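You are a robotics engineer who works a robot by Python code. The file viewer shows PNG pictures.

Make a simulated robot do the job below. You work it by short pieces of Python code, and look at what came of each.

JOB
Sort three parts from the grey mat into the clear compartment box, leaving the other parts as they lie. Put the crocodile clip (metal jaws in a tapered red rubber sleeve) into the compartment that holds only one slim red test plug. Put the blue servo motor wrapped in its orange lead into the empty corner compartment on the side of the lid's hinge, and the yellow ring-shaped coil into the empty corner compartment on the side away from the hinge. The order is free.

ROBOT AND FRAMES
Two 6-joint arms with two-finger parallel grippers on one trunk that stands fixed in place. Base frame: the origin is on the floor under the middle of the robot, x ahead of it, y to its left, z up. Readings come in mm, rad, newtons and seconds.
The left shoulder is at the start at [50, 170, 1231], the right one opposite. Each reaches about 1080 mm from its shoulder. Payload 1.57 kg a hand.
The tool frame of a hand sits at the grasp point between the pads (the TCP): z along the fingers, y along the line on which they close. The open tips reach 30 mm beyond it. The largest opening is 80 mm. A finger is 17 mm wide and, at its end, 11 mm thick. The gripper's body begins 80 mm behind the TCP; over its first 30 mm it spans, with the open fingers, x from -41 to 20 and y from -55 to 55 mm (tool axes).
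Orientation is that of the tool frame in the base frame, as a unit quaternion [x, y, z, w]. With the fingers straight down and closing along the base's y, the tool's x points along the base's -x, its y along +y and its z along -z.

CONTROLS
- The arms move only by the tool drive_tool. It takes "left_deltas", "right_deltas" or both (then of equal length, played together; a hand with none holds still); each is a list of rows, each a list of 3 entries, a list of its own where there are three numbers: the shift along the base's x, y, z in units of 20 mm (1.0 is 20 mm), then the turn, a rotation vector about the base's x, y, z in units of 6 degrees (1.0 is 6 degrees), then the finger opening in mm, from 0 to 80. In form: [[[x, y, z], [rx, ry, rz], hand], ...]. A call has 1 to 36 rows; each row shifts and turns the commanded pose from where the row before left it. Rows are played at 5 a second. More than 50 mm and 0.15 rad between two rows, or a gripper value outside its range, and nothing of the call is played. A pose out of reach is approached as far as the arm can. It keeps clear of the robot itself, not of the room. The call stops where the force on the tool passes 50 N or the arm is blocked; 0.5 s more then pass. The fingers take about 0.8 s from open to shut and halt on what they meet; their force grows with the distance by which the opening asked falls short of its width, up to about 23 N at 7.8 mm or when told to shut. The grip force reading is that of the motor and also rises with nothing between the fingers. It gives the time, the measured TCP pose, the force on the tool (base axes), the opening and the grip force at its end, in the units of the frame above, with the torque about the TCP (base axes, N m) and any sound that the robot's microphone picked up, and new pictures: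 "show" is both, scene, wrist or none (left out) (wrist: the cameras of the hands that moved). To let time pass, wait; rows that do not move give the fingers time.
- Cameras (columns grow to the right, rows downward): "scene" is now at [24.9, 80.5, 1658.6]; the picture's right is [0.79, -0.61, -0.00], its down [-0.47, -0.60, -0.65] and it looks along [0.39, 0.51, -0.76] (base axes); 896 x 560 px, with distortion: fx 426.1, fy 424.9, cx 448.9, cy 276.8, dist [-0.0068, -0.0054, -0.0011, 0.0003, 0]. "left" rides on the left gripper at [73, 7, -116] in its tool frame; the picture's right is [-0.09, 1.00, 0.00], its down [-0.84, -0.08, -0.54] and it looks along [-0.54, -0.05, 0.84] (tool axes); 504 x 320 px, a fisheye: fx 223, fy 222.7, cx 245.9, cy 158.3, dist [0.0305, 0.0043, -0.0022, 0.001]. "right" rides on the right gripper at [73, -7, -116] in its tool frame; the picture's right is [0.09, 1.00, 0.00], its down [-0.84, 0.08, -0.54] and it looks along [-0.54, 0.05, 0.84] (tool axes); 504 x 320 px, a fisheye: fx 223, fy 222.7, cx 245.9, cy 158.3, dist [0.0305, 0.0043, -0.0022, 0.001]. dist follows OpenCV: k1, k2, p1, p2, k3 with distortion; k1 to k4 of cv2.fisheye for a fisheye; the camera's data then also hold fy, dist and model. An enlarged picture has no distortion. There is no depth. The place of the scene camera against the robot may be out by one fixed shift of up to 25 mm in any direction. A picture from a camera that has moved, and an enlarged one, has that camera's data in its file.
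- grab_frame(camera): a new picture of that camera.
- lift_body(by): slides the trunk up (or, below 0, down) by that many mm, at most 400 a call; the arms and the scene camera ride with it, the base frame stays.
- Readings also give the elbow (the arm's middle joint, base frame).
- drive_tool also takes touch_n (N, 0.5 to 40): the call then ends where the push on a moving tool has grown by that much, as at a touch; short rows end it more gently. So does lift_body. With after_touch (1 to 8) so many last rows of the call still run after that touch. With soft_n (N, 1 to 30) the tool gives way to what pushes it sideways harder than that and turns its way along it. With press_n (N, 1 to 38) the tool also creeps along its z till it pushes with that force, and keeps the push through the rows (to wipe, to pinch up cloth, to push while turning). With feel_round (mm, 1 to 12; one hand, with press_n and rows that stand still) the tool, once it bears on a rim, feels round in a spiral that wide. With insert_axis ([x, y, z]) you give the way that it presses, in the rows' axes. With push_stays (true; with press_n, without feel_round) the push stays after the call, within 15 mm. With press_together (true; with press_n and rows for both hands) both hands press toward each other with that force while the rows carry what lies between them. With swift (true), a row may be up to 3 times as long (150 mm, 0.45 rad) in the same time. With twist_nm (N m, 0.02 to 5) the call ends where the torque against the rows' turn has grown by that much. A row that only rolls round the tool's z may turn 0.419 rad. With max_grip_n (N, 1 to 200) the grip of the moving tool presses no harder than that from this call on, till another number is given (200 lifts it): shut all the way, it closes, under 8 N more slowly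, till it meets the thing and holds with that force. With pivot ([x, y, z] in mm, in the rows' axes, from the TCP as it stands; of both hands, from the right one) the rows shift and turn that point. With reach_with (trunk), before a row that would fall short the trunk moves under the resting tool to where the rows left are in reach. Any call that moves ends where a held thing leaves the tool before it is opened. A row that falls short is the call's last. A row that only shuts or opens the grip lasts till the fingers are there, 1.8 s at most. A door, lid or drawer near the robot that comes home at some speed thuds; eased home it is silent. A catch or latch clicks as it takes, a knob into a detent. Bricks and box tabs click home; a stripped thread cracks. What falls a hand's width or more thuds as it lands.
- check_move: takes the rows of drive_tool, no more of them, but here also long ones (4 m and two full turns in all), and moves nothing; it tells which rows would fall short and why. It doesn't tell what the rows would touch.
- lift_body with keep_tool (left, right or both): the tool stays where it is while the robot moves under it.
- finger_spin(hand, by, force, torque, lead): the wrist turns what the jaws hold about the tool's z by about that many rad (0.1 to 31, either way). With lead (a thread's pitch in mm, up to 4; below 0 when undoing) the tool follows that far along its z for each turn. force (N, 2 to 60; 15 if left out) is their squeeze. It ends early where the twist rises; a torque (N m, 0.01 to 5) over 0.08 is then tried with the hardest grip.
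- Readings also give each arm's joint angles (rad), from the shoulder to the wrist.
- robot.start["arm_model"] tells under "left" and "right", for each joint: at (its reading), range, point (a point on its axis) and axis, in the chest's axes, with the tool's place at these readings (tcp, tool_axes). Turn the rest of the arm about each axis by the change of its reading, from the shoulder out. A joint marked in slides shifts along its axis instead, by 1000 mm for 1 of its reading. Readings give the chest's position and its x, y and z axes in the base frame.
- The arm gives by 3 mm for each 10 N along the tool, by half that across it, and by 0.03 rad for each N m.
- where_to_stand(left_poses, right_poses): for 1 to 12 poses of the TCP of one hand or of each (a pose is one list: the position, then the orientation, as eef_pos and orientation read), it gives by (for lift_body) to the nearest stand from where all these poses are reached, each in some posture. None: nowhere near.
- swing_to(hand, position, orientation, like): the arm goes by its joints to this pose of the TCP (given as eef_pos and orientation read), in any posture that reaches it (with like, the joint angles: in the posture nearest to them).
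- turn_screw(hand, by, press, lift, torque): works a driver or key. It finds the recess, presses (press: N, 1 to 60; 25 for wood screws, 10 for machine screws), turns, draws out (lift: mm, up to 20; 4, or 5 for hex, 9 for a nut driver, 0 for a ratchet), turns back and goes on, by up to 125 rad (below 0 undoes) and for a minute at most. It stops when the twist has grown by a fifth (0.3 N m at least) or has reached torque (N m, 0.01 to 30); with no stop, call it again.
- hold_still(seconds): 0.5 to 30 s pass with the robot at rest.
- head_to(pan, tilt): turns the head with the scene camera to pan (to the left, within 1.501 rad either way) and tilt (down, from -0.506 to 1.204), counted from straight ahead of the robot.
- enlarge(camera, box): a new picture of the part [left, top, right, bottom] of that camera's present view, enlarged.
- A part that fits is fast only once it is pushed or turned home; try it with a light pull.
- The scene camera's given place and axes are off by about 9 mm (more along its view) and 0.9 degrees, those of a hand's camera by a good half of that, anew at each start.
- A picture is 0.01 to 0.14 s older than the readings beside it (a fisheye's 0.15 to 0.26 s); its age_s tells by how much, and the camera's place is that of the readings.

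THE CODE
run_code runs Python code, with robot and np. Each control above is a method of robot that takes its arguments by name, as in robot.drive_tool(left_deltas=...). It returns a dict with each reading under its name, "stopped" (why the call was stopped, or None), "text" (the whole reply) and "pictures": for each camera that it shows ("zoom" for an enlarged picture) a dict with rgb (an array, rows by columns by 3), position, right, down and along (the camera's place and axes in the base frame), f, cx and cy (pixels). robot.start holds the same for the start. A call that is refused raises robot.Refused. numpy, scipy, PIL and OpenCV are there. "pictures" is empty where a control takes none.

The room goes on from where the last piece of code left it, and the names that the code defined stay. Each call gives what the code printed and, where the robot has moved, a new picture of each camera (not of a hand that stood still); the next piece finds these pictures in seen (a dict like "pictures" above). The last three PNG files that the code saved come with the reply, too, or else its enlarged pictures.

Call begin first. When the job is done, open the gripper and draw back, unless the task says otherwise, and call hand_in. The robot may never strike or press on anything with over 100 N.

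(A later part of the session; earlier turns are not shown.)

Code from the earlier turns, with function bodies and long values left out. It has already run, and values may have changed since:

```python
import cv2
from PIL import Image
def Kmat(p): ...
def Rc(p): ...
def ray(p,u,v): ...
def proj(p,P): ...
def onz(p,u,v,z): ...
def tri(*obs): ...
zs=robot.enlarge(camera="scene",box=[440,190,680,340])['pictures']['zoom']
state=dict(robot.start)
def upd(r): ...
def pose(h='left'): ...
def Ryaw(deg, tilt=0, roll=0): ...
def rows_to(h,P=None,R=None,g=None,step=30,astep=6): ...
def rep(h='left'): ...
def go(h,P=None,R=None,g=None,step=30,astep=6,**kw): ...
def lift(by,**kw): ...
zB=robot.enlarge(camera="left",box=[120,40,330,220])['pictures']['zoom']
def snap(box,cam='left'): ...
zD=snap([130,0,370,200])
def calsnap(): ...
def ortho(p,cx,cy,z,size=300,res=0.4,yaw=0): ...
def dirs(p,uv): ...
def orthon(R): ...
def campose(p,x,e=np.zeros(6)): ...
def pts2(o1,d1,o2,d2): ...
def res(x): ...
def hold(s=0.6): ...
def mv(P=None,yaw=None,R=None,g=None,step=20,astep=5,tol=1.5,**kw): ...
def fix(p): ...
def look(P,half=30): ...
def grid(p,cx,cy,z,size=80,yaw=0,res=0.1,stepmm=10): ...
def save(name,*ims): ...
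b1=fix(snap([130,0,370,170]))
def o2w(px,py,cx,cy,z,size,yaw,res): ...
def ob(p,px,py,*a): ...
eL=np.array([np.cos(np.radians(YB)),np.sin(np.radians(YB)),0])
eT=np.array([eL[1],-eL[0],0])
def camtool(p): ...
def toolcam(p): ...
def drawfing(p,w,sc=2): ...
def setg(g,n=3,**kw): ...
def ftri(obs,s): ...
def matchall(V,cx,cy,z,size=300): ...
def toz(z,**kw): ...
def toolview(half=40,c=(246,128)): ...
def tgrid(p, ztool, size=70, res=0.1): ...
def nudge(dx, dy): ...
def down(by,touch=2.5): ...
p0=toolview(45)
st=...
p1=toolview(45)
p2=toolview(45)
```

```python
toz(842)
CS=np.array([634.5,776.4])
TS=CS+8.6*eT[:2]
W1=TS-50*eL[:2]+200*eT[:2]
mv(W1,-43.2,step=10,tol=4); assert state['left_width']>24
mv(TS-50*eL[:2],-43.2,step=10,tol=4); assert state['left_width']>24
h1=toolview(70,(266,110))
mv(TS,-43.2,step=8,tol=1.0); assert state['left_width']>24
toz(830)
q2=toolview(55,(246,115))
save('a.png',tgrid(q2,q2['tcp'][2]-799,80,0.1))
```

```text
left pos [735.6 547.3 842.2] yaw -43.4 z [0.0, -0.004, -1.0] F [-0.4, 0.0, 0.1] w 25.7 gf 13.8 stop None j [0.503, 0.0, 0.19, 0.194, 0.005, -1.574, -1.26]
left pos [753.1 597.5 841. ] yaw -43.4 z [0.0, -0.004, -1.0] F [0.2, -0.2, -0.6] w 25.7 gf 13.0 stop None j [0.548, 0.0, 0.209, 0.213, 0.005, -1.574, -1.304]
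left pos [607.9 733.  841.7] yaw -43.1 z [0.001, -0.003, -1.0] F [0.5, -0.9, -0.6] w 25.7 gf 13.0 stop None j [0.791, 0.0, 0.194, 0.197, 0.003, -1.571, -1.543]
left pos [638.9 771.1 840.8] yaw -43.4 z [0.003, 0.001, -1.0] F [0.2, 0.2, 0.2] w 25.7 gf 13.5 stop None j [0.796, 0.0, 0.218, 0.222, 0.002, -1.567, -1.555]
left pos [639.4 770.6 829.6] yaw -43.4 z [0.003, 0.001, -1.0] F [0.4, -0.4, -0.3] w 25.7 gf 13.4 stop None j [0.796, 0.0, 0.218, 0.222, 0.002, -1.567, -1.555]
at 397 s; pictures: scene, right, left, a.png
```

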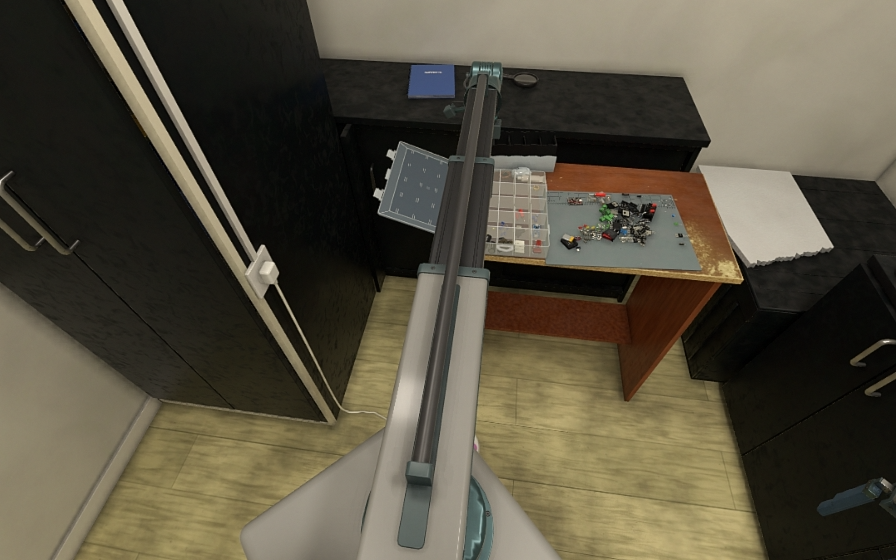

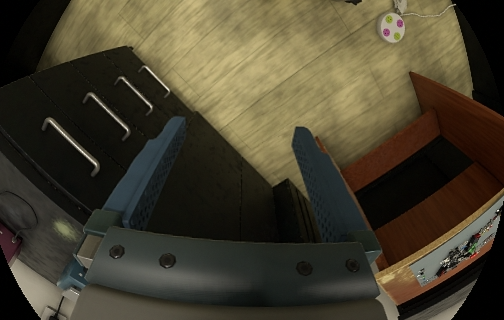

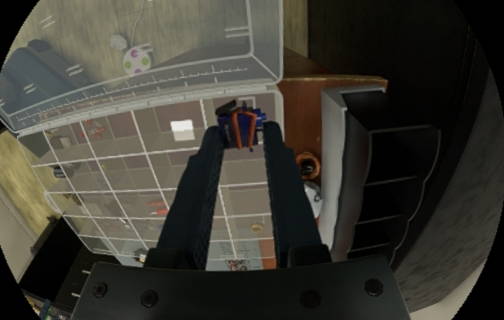

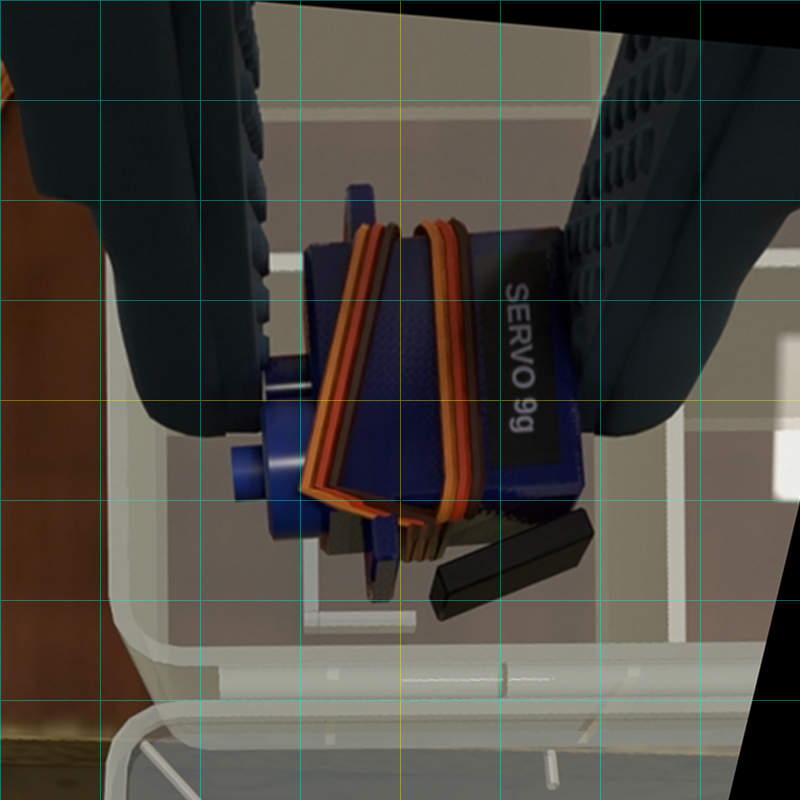

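```python
nudge(-2.0,0.7)
st=down(state['left_eef_pos'][2]-825)
q2=toolview(55,(246,115))
save('a.png',tgrid(q2,q2['tcp'][2]-800,80,0.08))
```

```text
left pos [641.4 769.2 830.5] yaw -43.4 z [0.003, 0.001, -1.0] F [-0.2, -0.6, -0.3] w 25.7 gf 13.4 stop None j [0.792, 0.0, 0.218, 0.222, 0.002, -1.567, -1.553]
left pos [640.2 770.2 824.8] yaw -43.4 z [0.003, 0.001, -1.0] F [0.3, 0.4, -0.3] w 25.7 gf 13.2 stop None j [0.792, 0.0, 0.218, 0.222, 0.002, -1.567, -1.552]
at 400 s; pictures: scene, right, left, a.png
```

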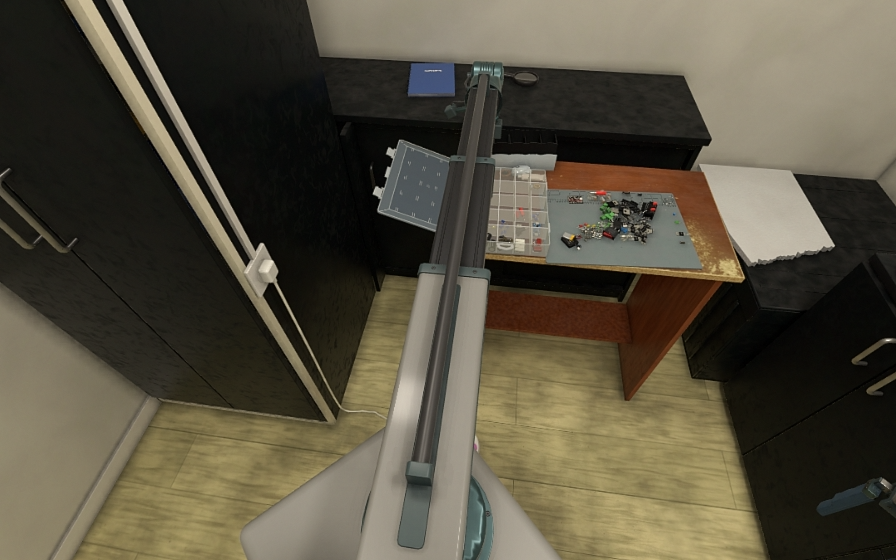

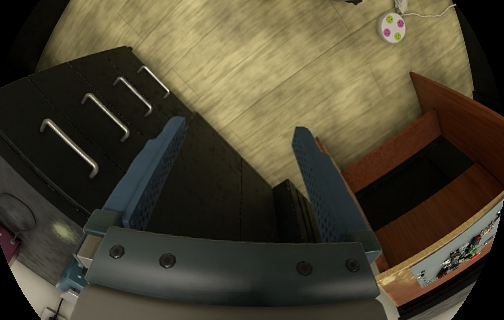

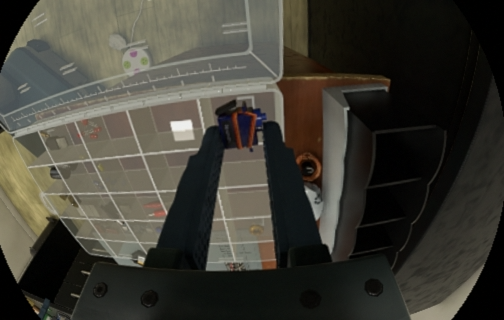

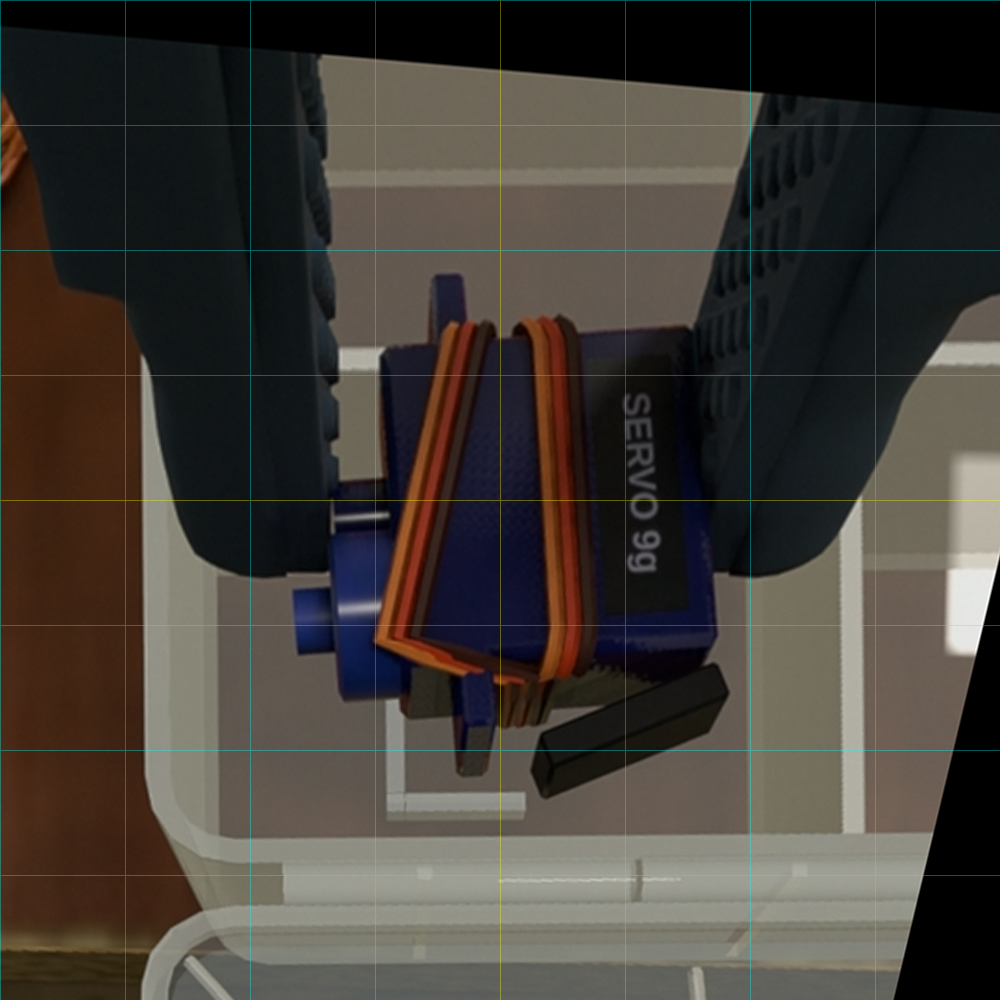

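```python
st=down(9,touch=2)
q1=toolview(55,(246,115))
if not st: st=down(8,touch=2)
q2=toolview(55,(246,115))
save('a.png',tgrid(q1,q1['tcp'][2]-800,80,0.1),tgrid(q2,q2['tcp'][2]-800,80,0.1))
```

```text
left pos [642.1 770.  816.1] yaw -43.4 z [0.003, 0.001, -1.0] F [0.0, -0.3, 0.0] w 25.7 gf 13.0 stop None j [0.792, 0.0, 0.218, 0.222, 0.002, -1.567, -1.552]
left pos [641.4 768.7 808. ] yaw -43.4 z [0.003, 0.001, -1.0] F [0.1, -0.6, -0.4] w 25.7 gf 13.4 stop None j [0.792, 0.0, 0.218, 0.222, 0.002, -1.567, -1.552]
at 403 s; pictures: scene, right, left, a.png
```

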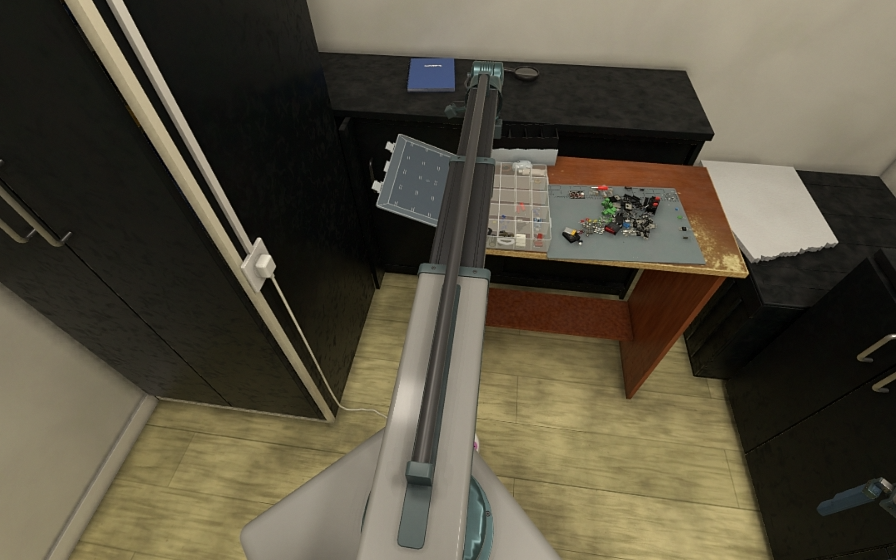

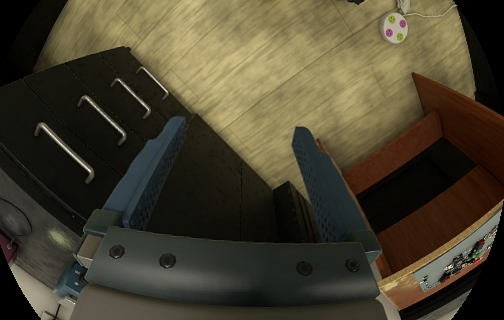

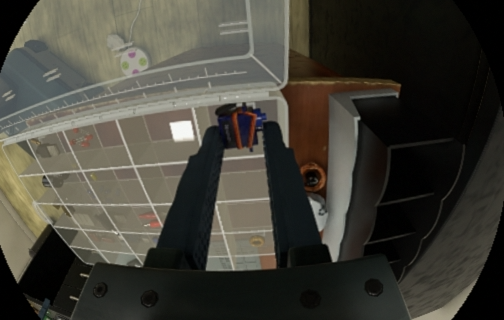

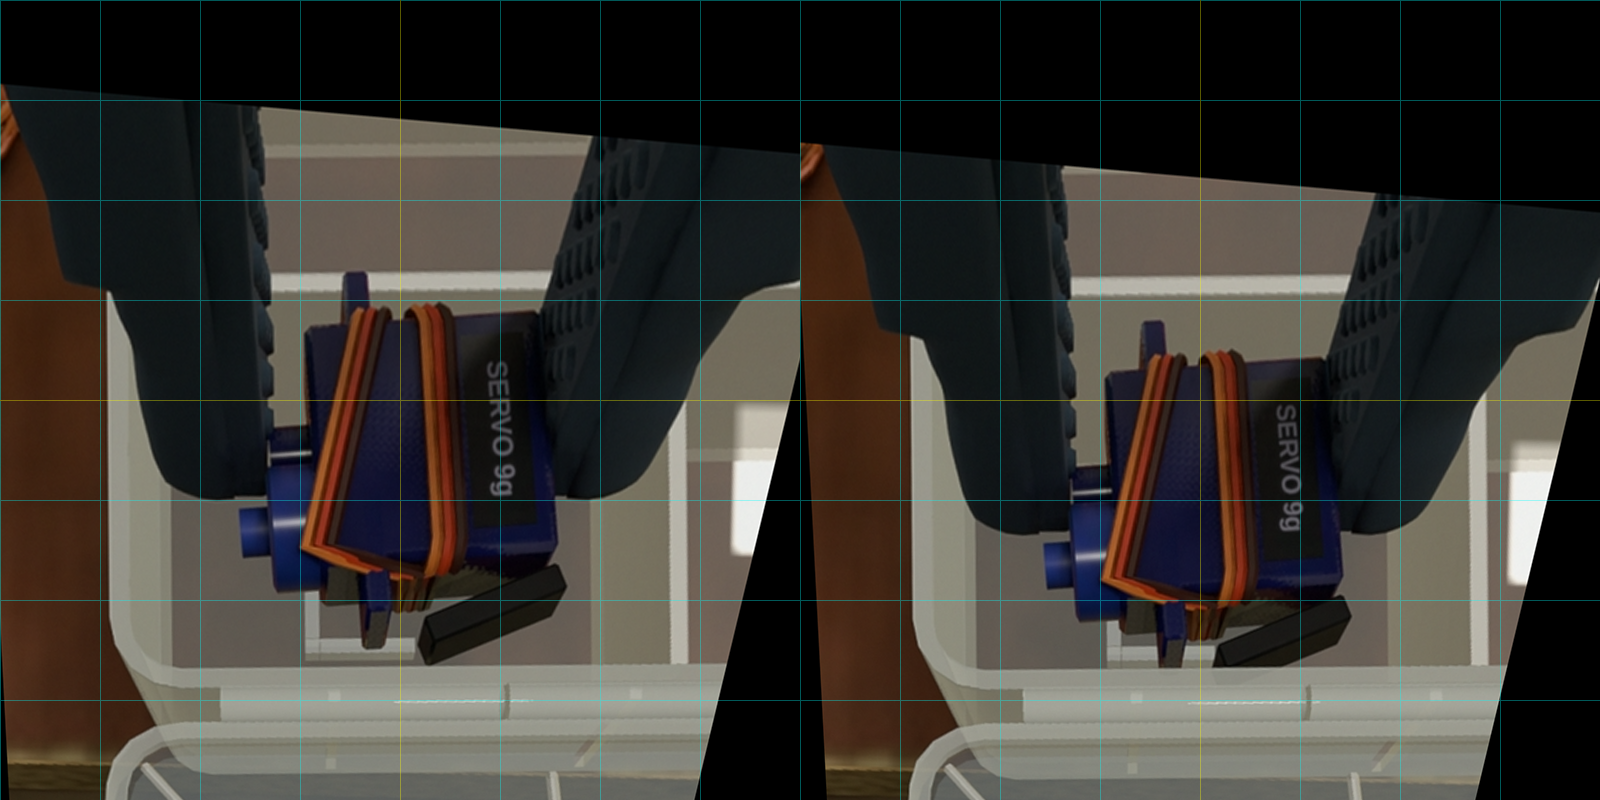

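```python
st=down(8,touch=2)
if not st: st=down(5,touch=2)
if not st: st=down(2.5,touch=2)
q2=toolview(60,(246,125))
save('a.png',tgrid(q2,q2['tcp'][2]-800,80,0.1),cv2.resize(np.ascontiguousarray(q2['rgb']),(800,800)))
```

```text
left pos [641.4 769.5 798.8] yaw -43.4 z [0.003, 0.001, -1.0] F [-0.1, 0.3, 0.3] w 25.7 gf 13.0 stop None j [0.792, 0.0, 0.218, 0.222, 0.002, -1.567, -1.552]
left pos [641.4 769.5 794.9] yaw -43.4 z [0.003, 0.001, -1.0] F [-0.6, 0.3, 0.4] w 25.7 gf 13.3 stop None j [0.792, 0.0, 0.218, 0.222, 0.002, -1.567, -1.553]
left pos [640.6 769.2 792.7] yaw -43.4 z [0.003, 0.001, -1.0] F [0.3, -0.1, 0.1] w 25.7 gf 13.0 stop None j [0.792, 0.0, 0.218, 0.222, 0.002, -1.567, -1.552]
at 408 s; pictures: scene, right, left, a.png
```

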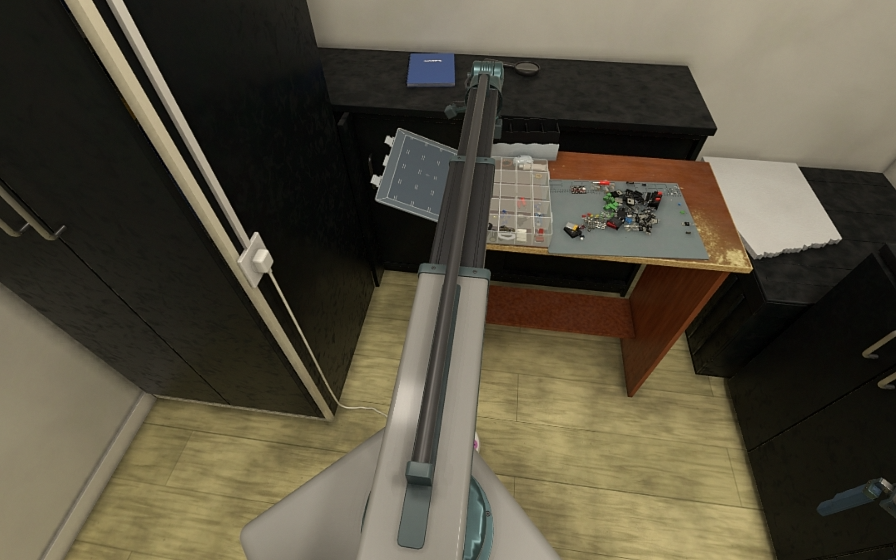

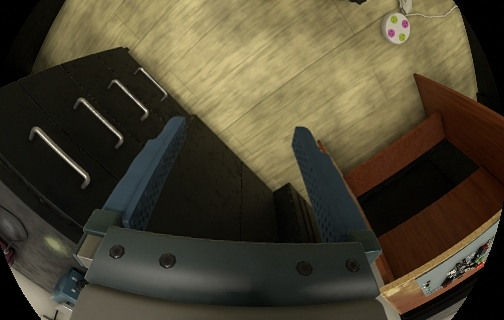

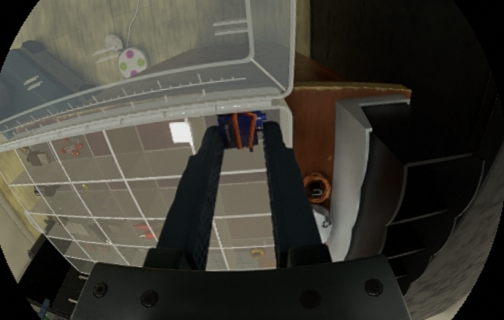

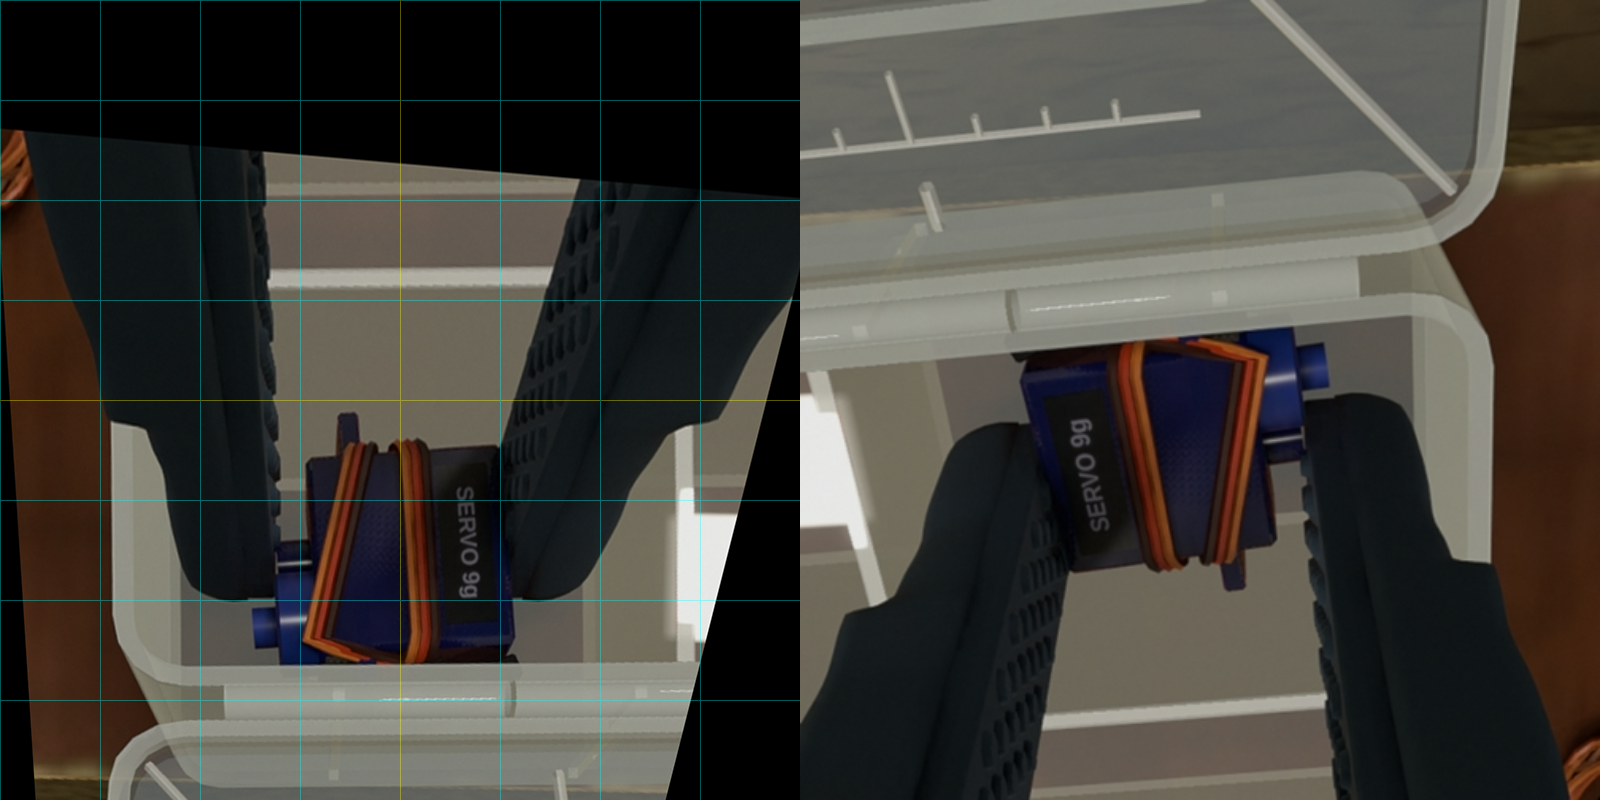

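```python
r=setg(29.2,n=4);rep()
q2=toolview(60,(246,125))
save('a.png',tgrid(q2,q2['tcp'][2]-800,80,0.1),cv2.resize(np.ascontiguousarray(q2['rgb']),(800,800)))
```

```text
w 28.9 gf 0.1 None
left pos [640.7 768.7 791.7] yaw -43.4 z [0.0, 0.0, -1.0] F [-0.3, -0.5, -0.7] w 28.9 gf 0.1 stop None j [0.792, 0.0, 0.218, 0.222, 0.002, -1.569, -1.553]
at 409 s; pictures: scene, left, a.png
```

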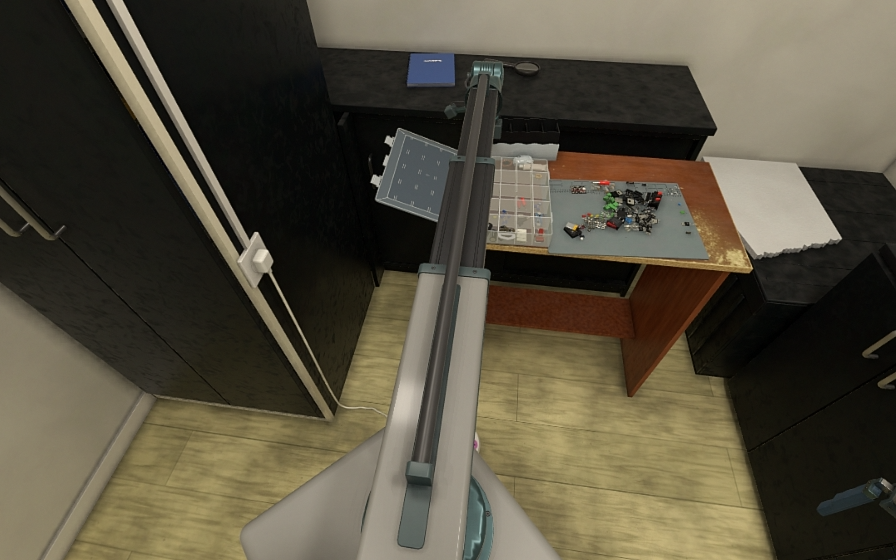

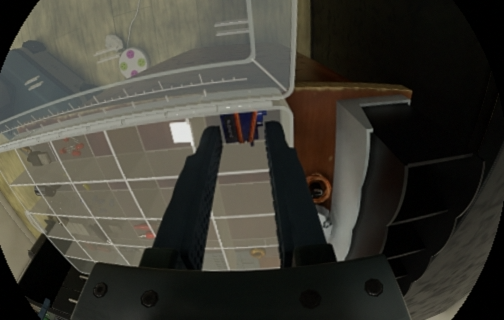

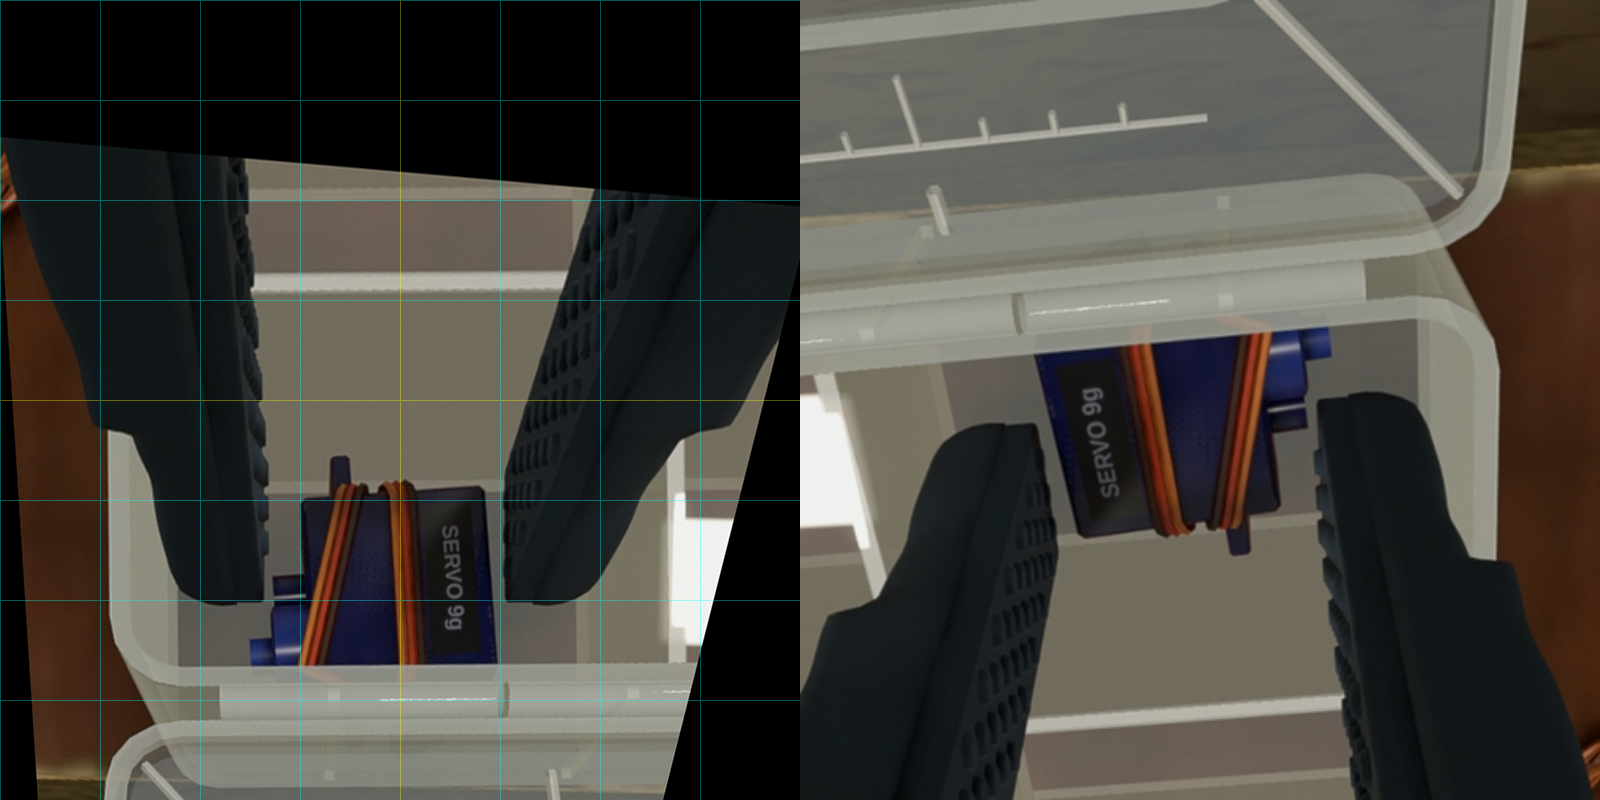

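```python
r=lift(40,touch_n=3);hold()
if not r['stopped']:
    toz(913)
    setg(80,max_grip_n=200)
    mv([690,690],48)
    e1=fix(snap([130,0,370,170]))
    mv([690,660],48)
    e2=fix(snap([130,0,370,170]))
    save('a.png',grid(b1,650,665,799,260,48,0.4,20),grid(e2,650,665,799,260,48,0.4,20),grid(e1,650,665,799,260,48,0.4,20))
```

```text
left pos [641.2 769.6 832.9] yaw -43.4 z [0.0, 0.0, -1.0] F [-0.6, -0.7, -0.1] w 28.9 gf 0.0 stop None j [0.792, 0.0, 0.218, 0.222, 0.002, -1.569, -1.552]
left pos [641.2 768.7 912.9] yaw -43.4 z [0.0, 0.0, -1.0] F [0.5, 0.4, 0.4] w 28.9 gf 0.0 stop None j [0.792, 0.0, 0.218, 0.222, 0.002, -1.569, -1.553]
w 79.9 gf 0.0 None
left pos [690.2 690.8 911.9] yaw 48.1 z [0.001, 0.003, -1.0] F [-0.1, 0.7, 0.1] w 79.9 gf 0.0 stop None j [0.682, 0.0, 0.211, 0.213, -0.002, -1.567, 0.155]
left pos [690.1 660.9 912. ] yaw 48.1 z [0.001, 0.003, -1.0] F [1.1, -0.4, -0.6] w 79.9 gf 0.1 stop None j [0.653, 0.0, 0.201, 0.204, -0.003, -1.567, 0.183]
at 424 s; pictures: scene, right, left, a.png
```

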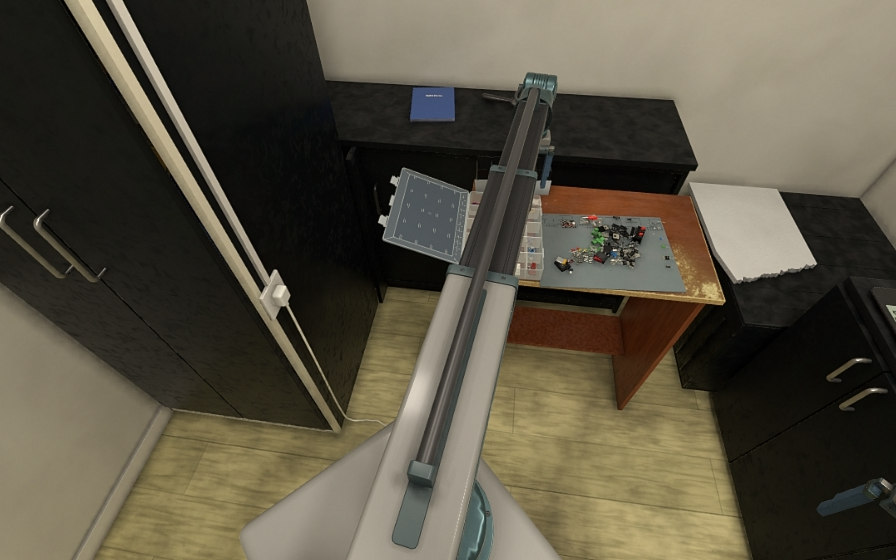

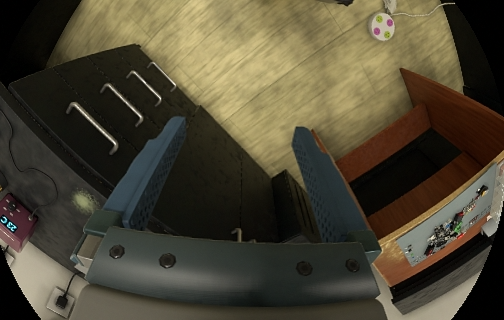

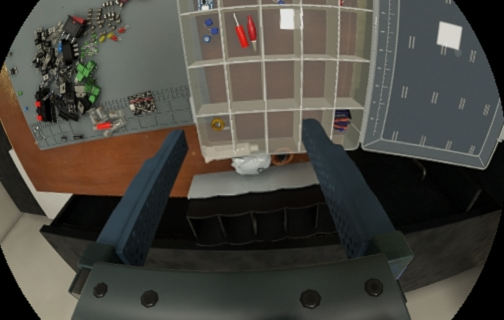

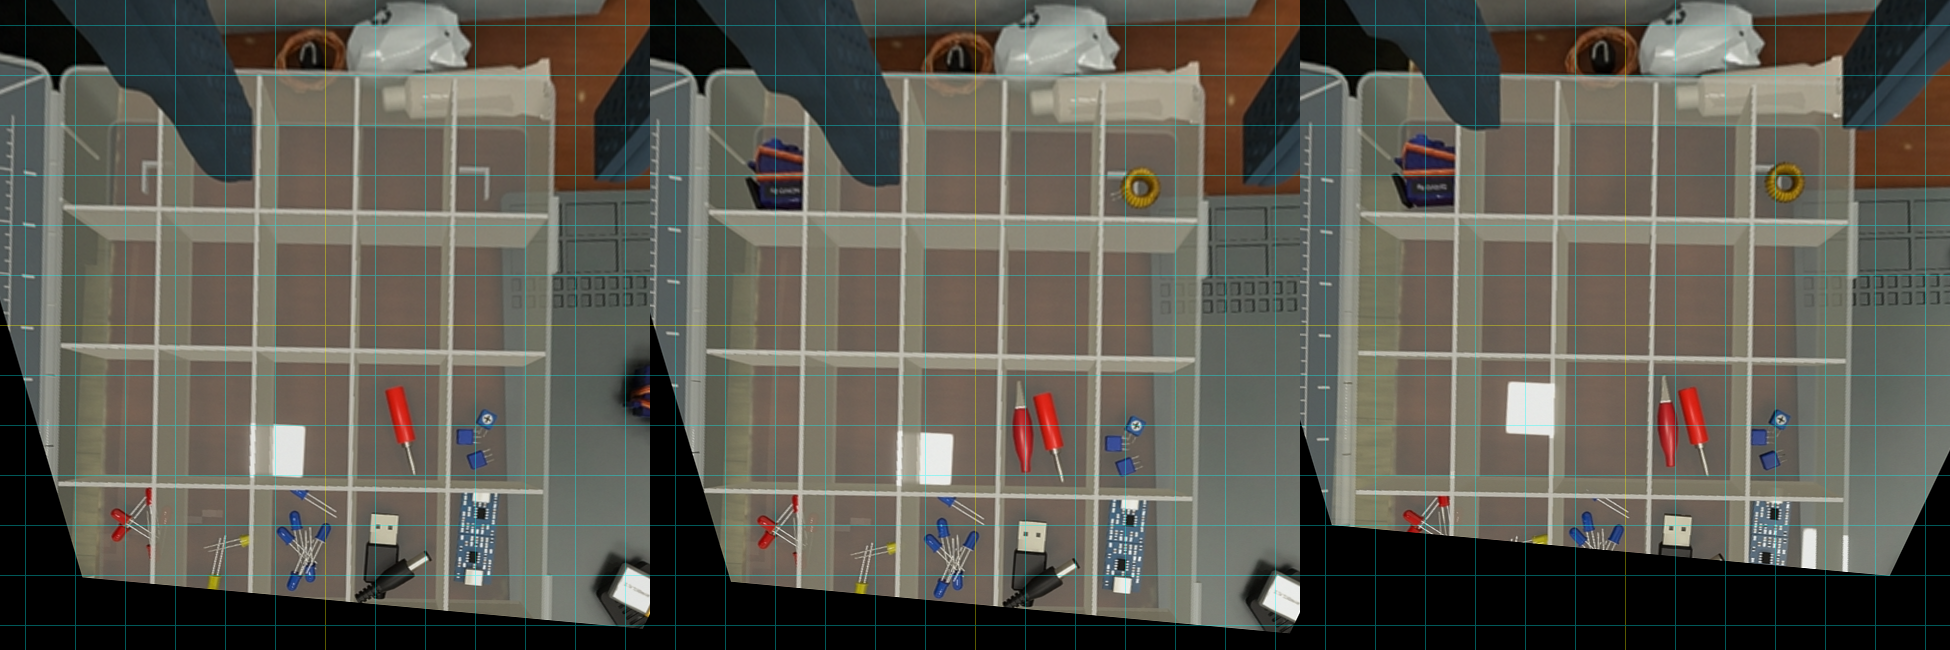

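```python
toz(1009)
mv([600,600],50,step=25,tol=4)
e3=robot.enlarge(camera="left",box=[130,0,370,200])['pictures']['zoom']
mv([680,400],35,step=25,tol=4)
e4=robot.enlarge(camera="left",box=[120,40,330,220])['pictures']['zoom']
mv([620,190],0,step=25,tol=4)
e5=robot.enlarge(camera="scene",box=[440,190,680,340])['pictures']['zoom']
save('a.png',zD['rgb'],e3['rgb'],zB['rgb'],e4['rgb'])
Image.fromarray(np.vstack([zs['rgb'],e5['rgb']])).save('b.png')
```

```text
left pos [ 689.7  659.6 1009.9] yaw 48.1 z [0.003, 0.003, -1.0] F [-0.5, -0.4, 0.1] w 79.9 gf 0.2 stop None j [0.653, 0.0, 0.201, 0.204, -0.003, -1.567, 0.185]
left pos [ 599.6  601.5 1009.7] yaw 49.6 z [-0.0, -0.009, -1.0] F [0.4, -0.5, -0.7] w 79.9 gf 0.0 stop None j [0.667, 0.0, 0.148, 0.15, 0.005, -1.574, 0.199]
left pos [ 681.2  398.1 1009.4] yaw 35.0 z [-0.001, 0.01, -1.0] F [1.1, 0.4, -0.1] w 79.9 gf 0.0 stop None j [0.344, 0.0, 0.133, 0.136, -0.009, -1.567, 0.269]
left pos [ 620.4  190.  1010.6] yaw 0.2 z [0.0, -0.002, -1.0] F [0.3, 0.7, -0.8] w 79.9 gf 0.0 stop None j [0.037, 0.0, 0.084, 0.086, 0.002, -1.569, -0.035]
at 434 s; pictures: scene, right, left, b.png
```

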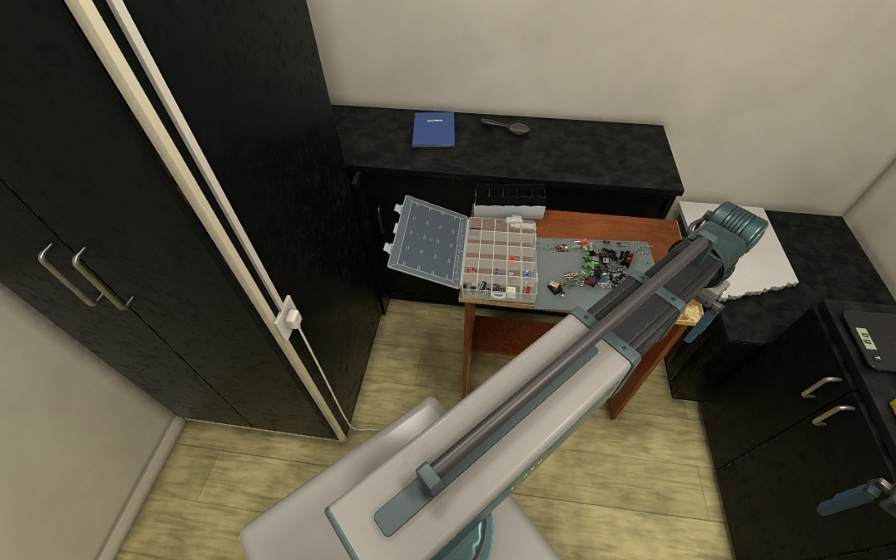

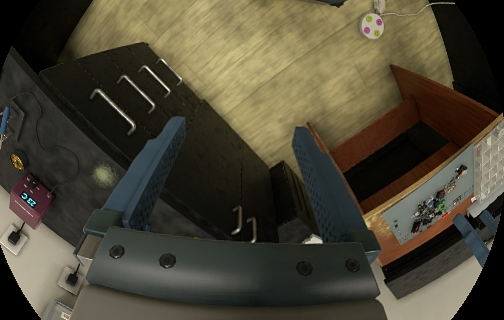

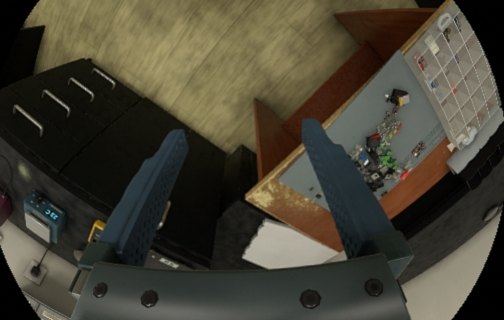

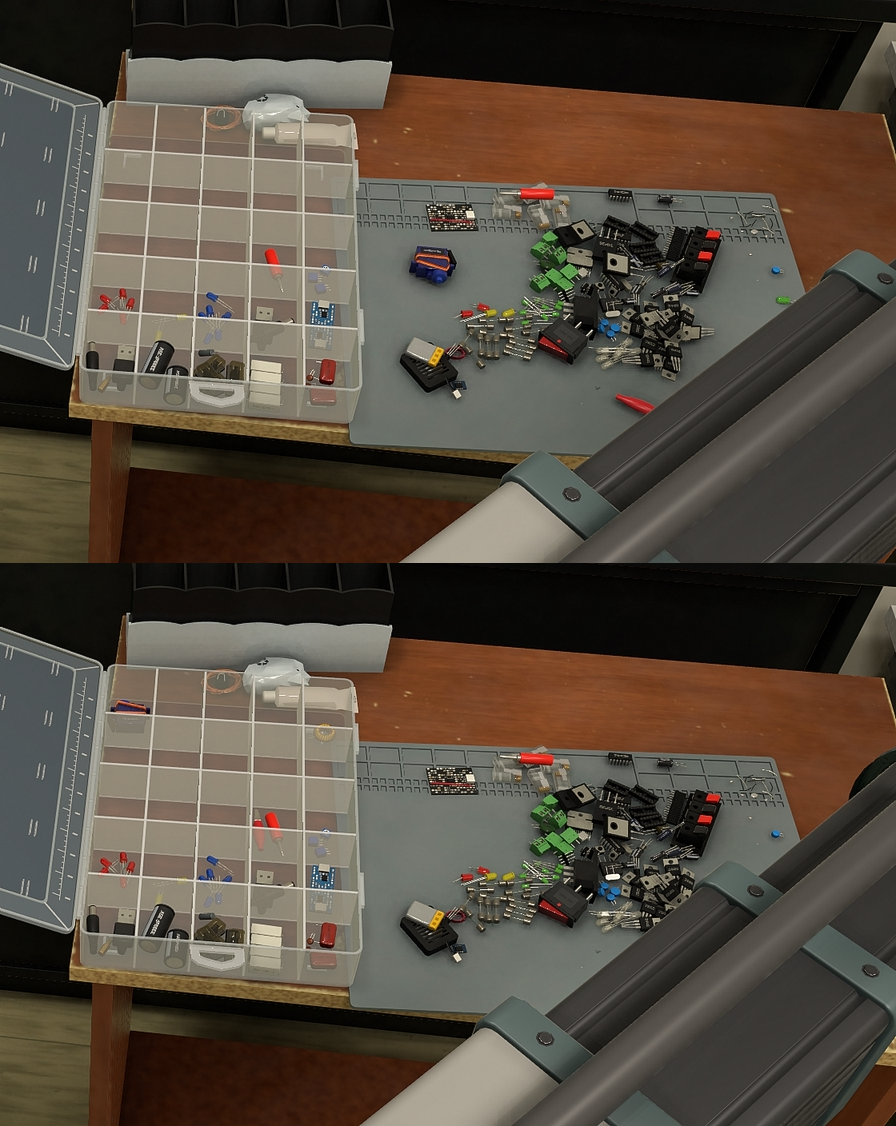

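Request:
hand_in()

```text
Handed in.
```

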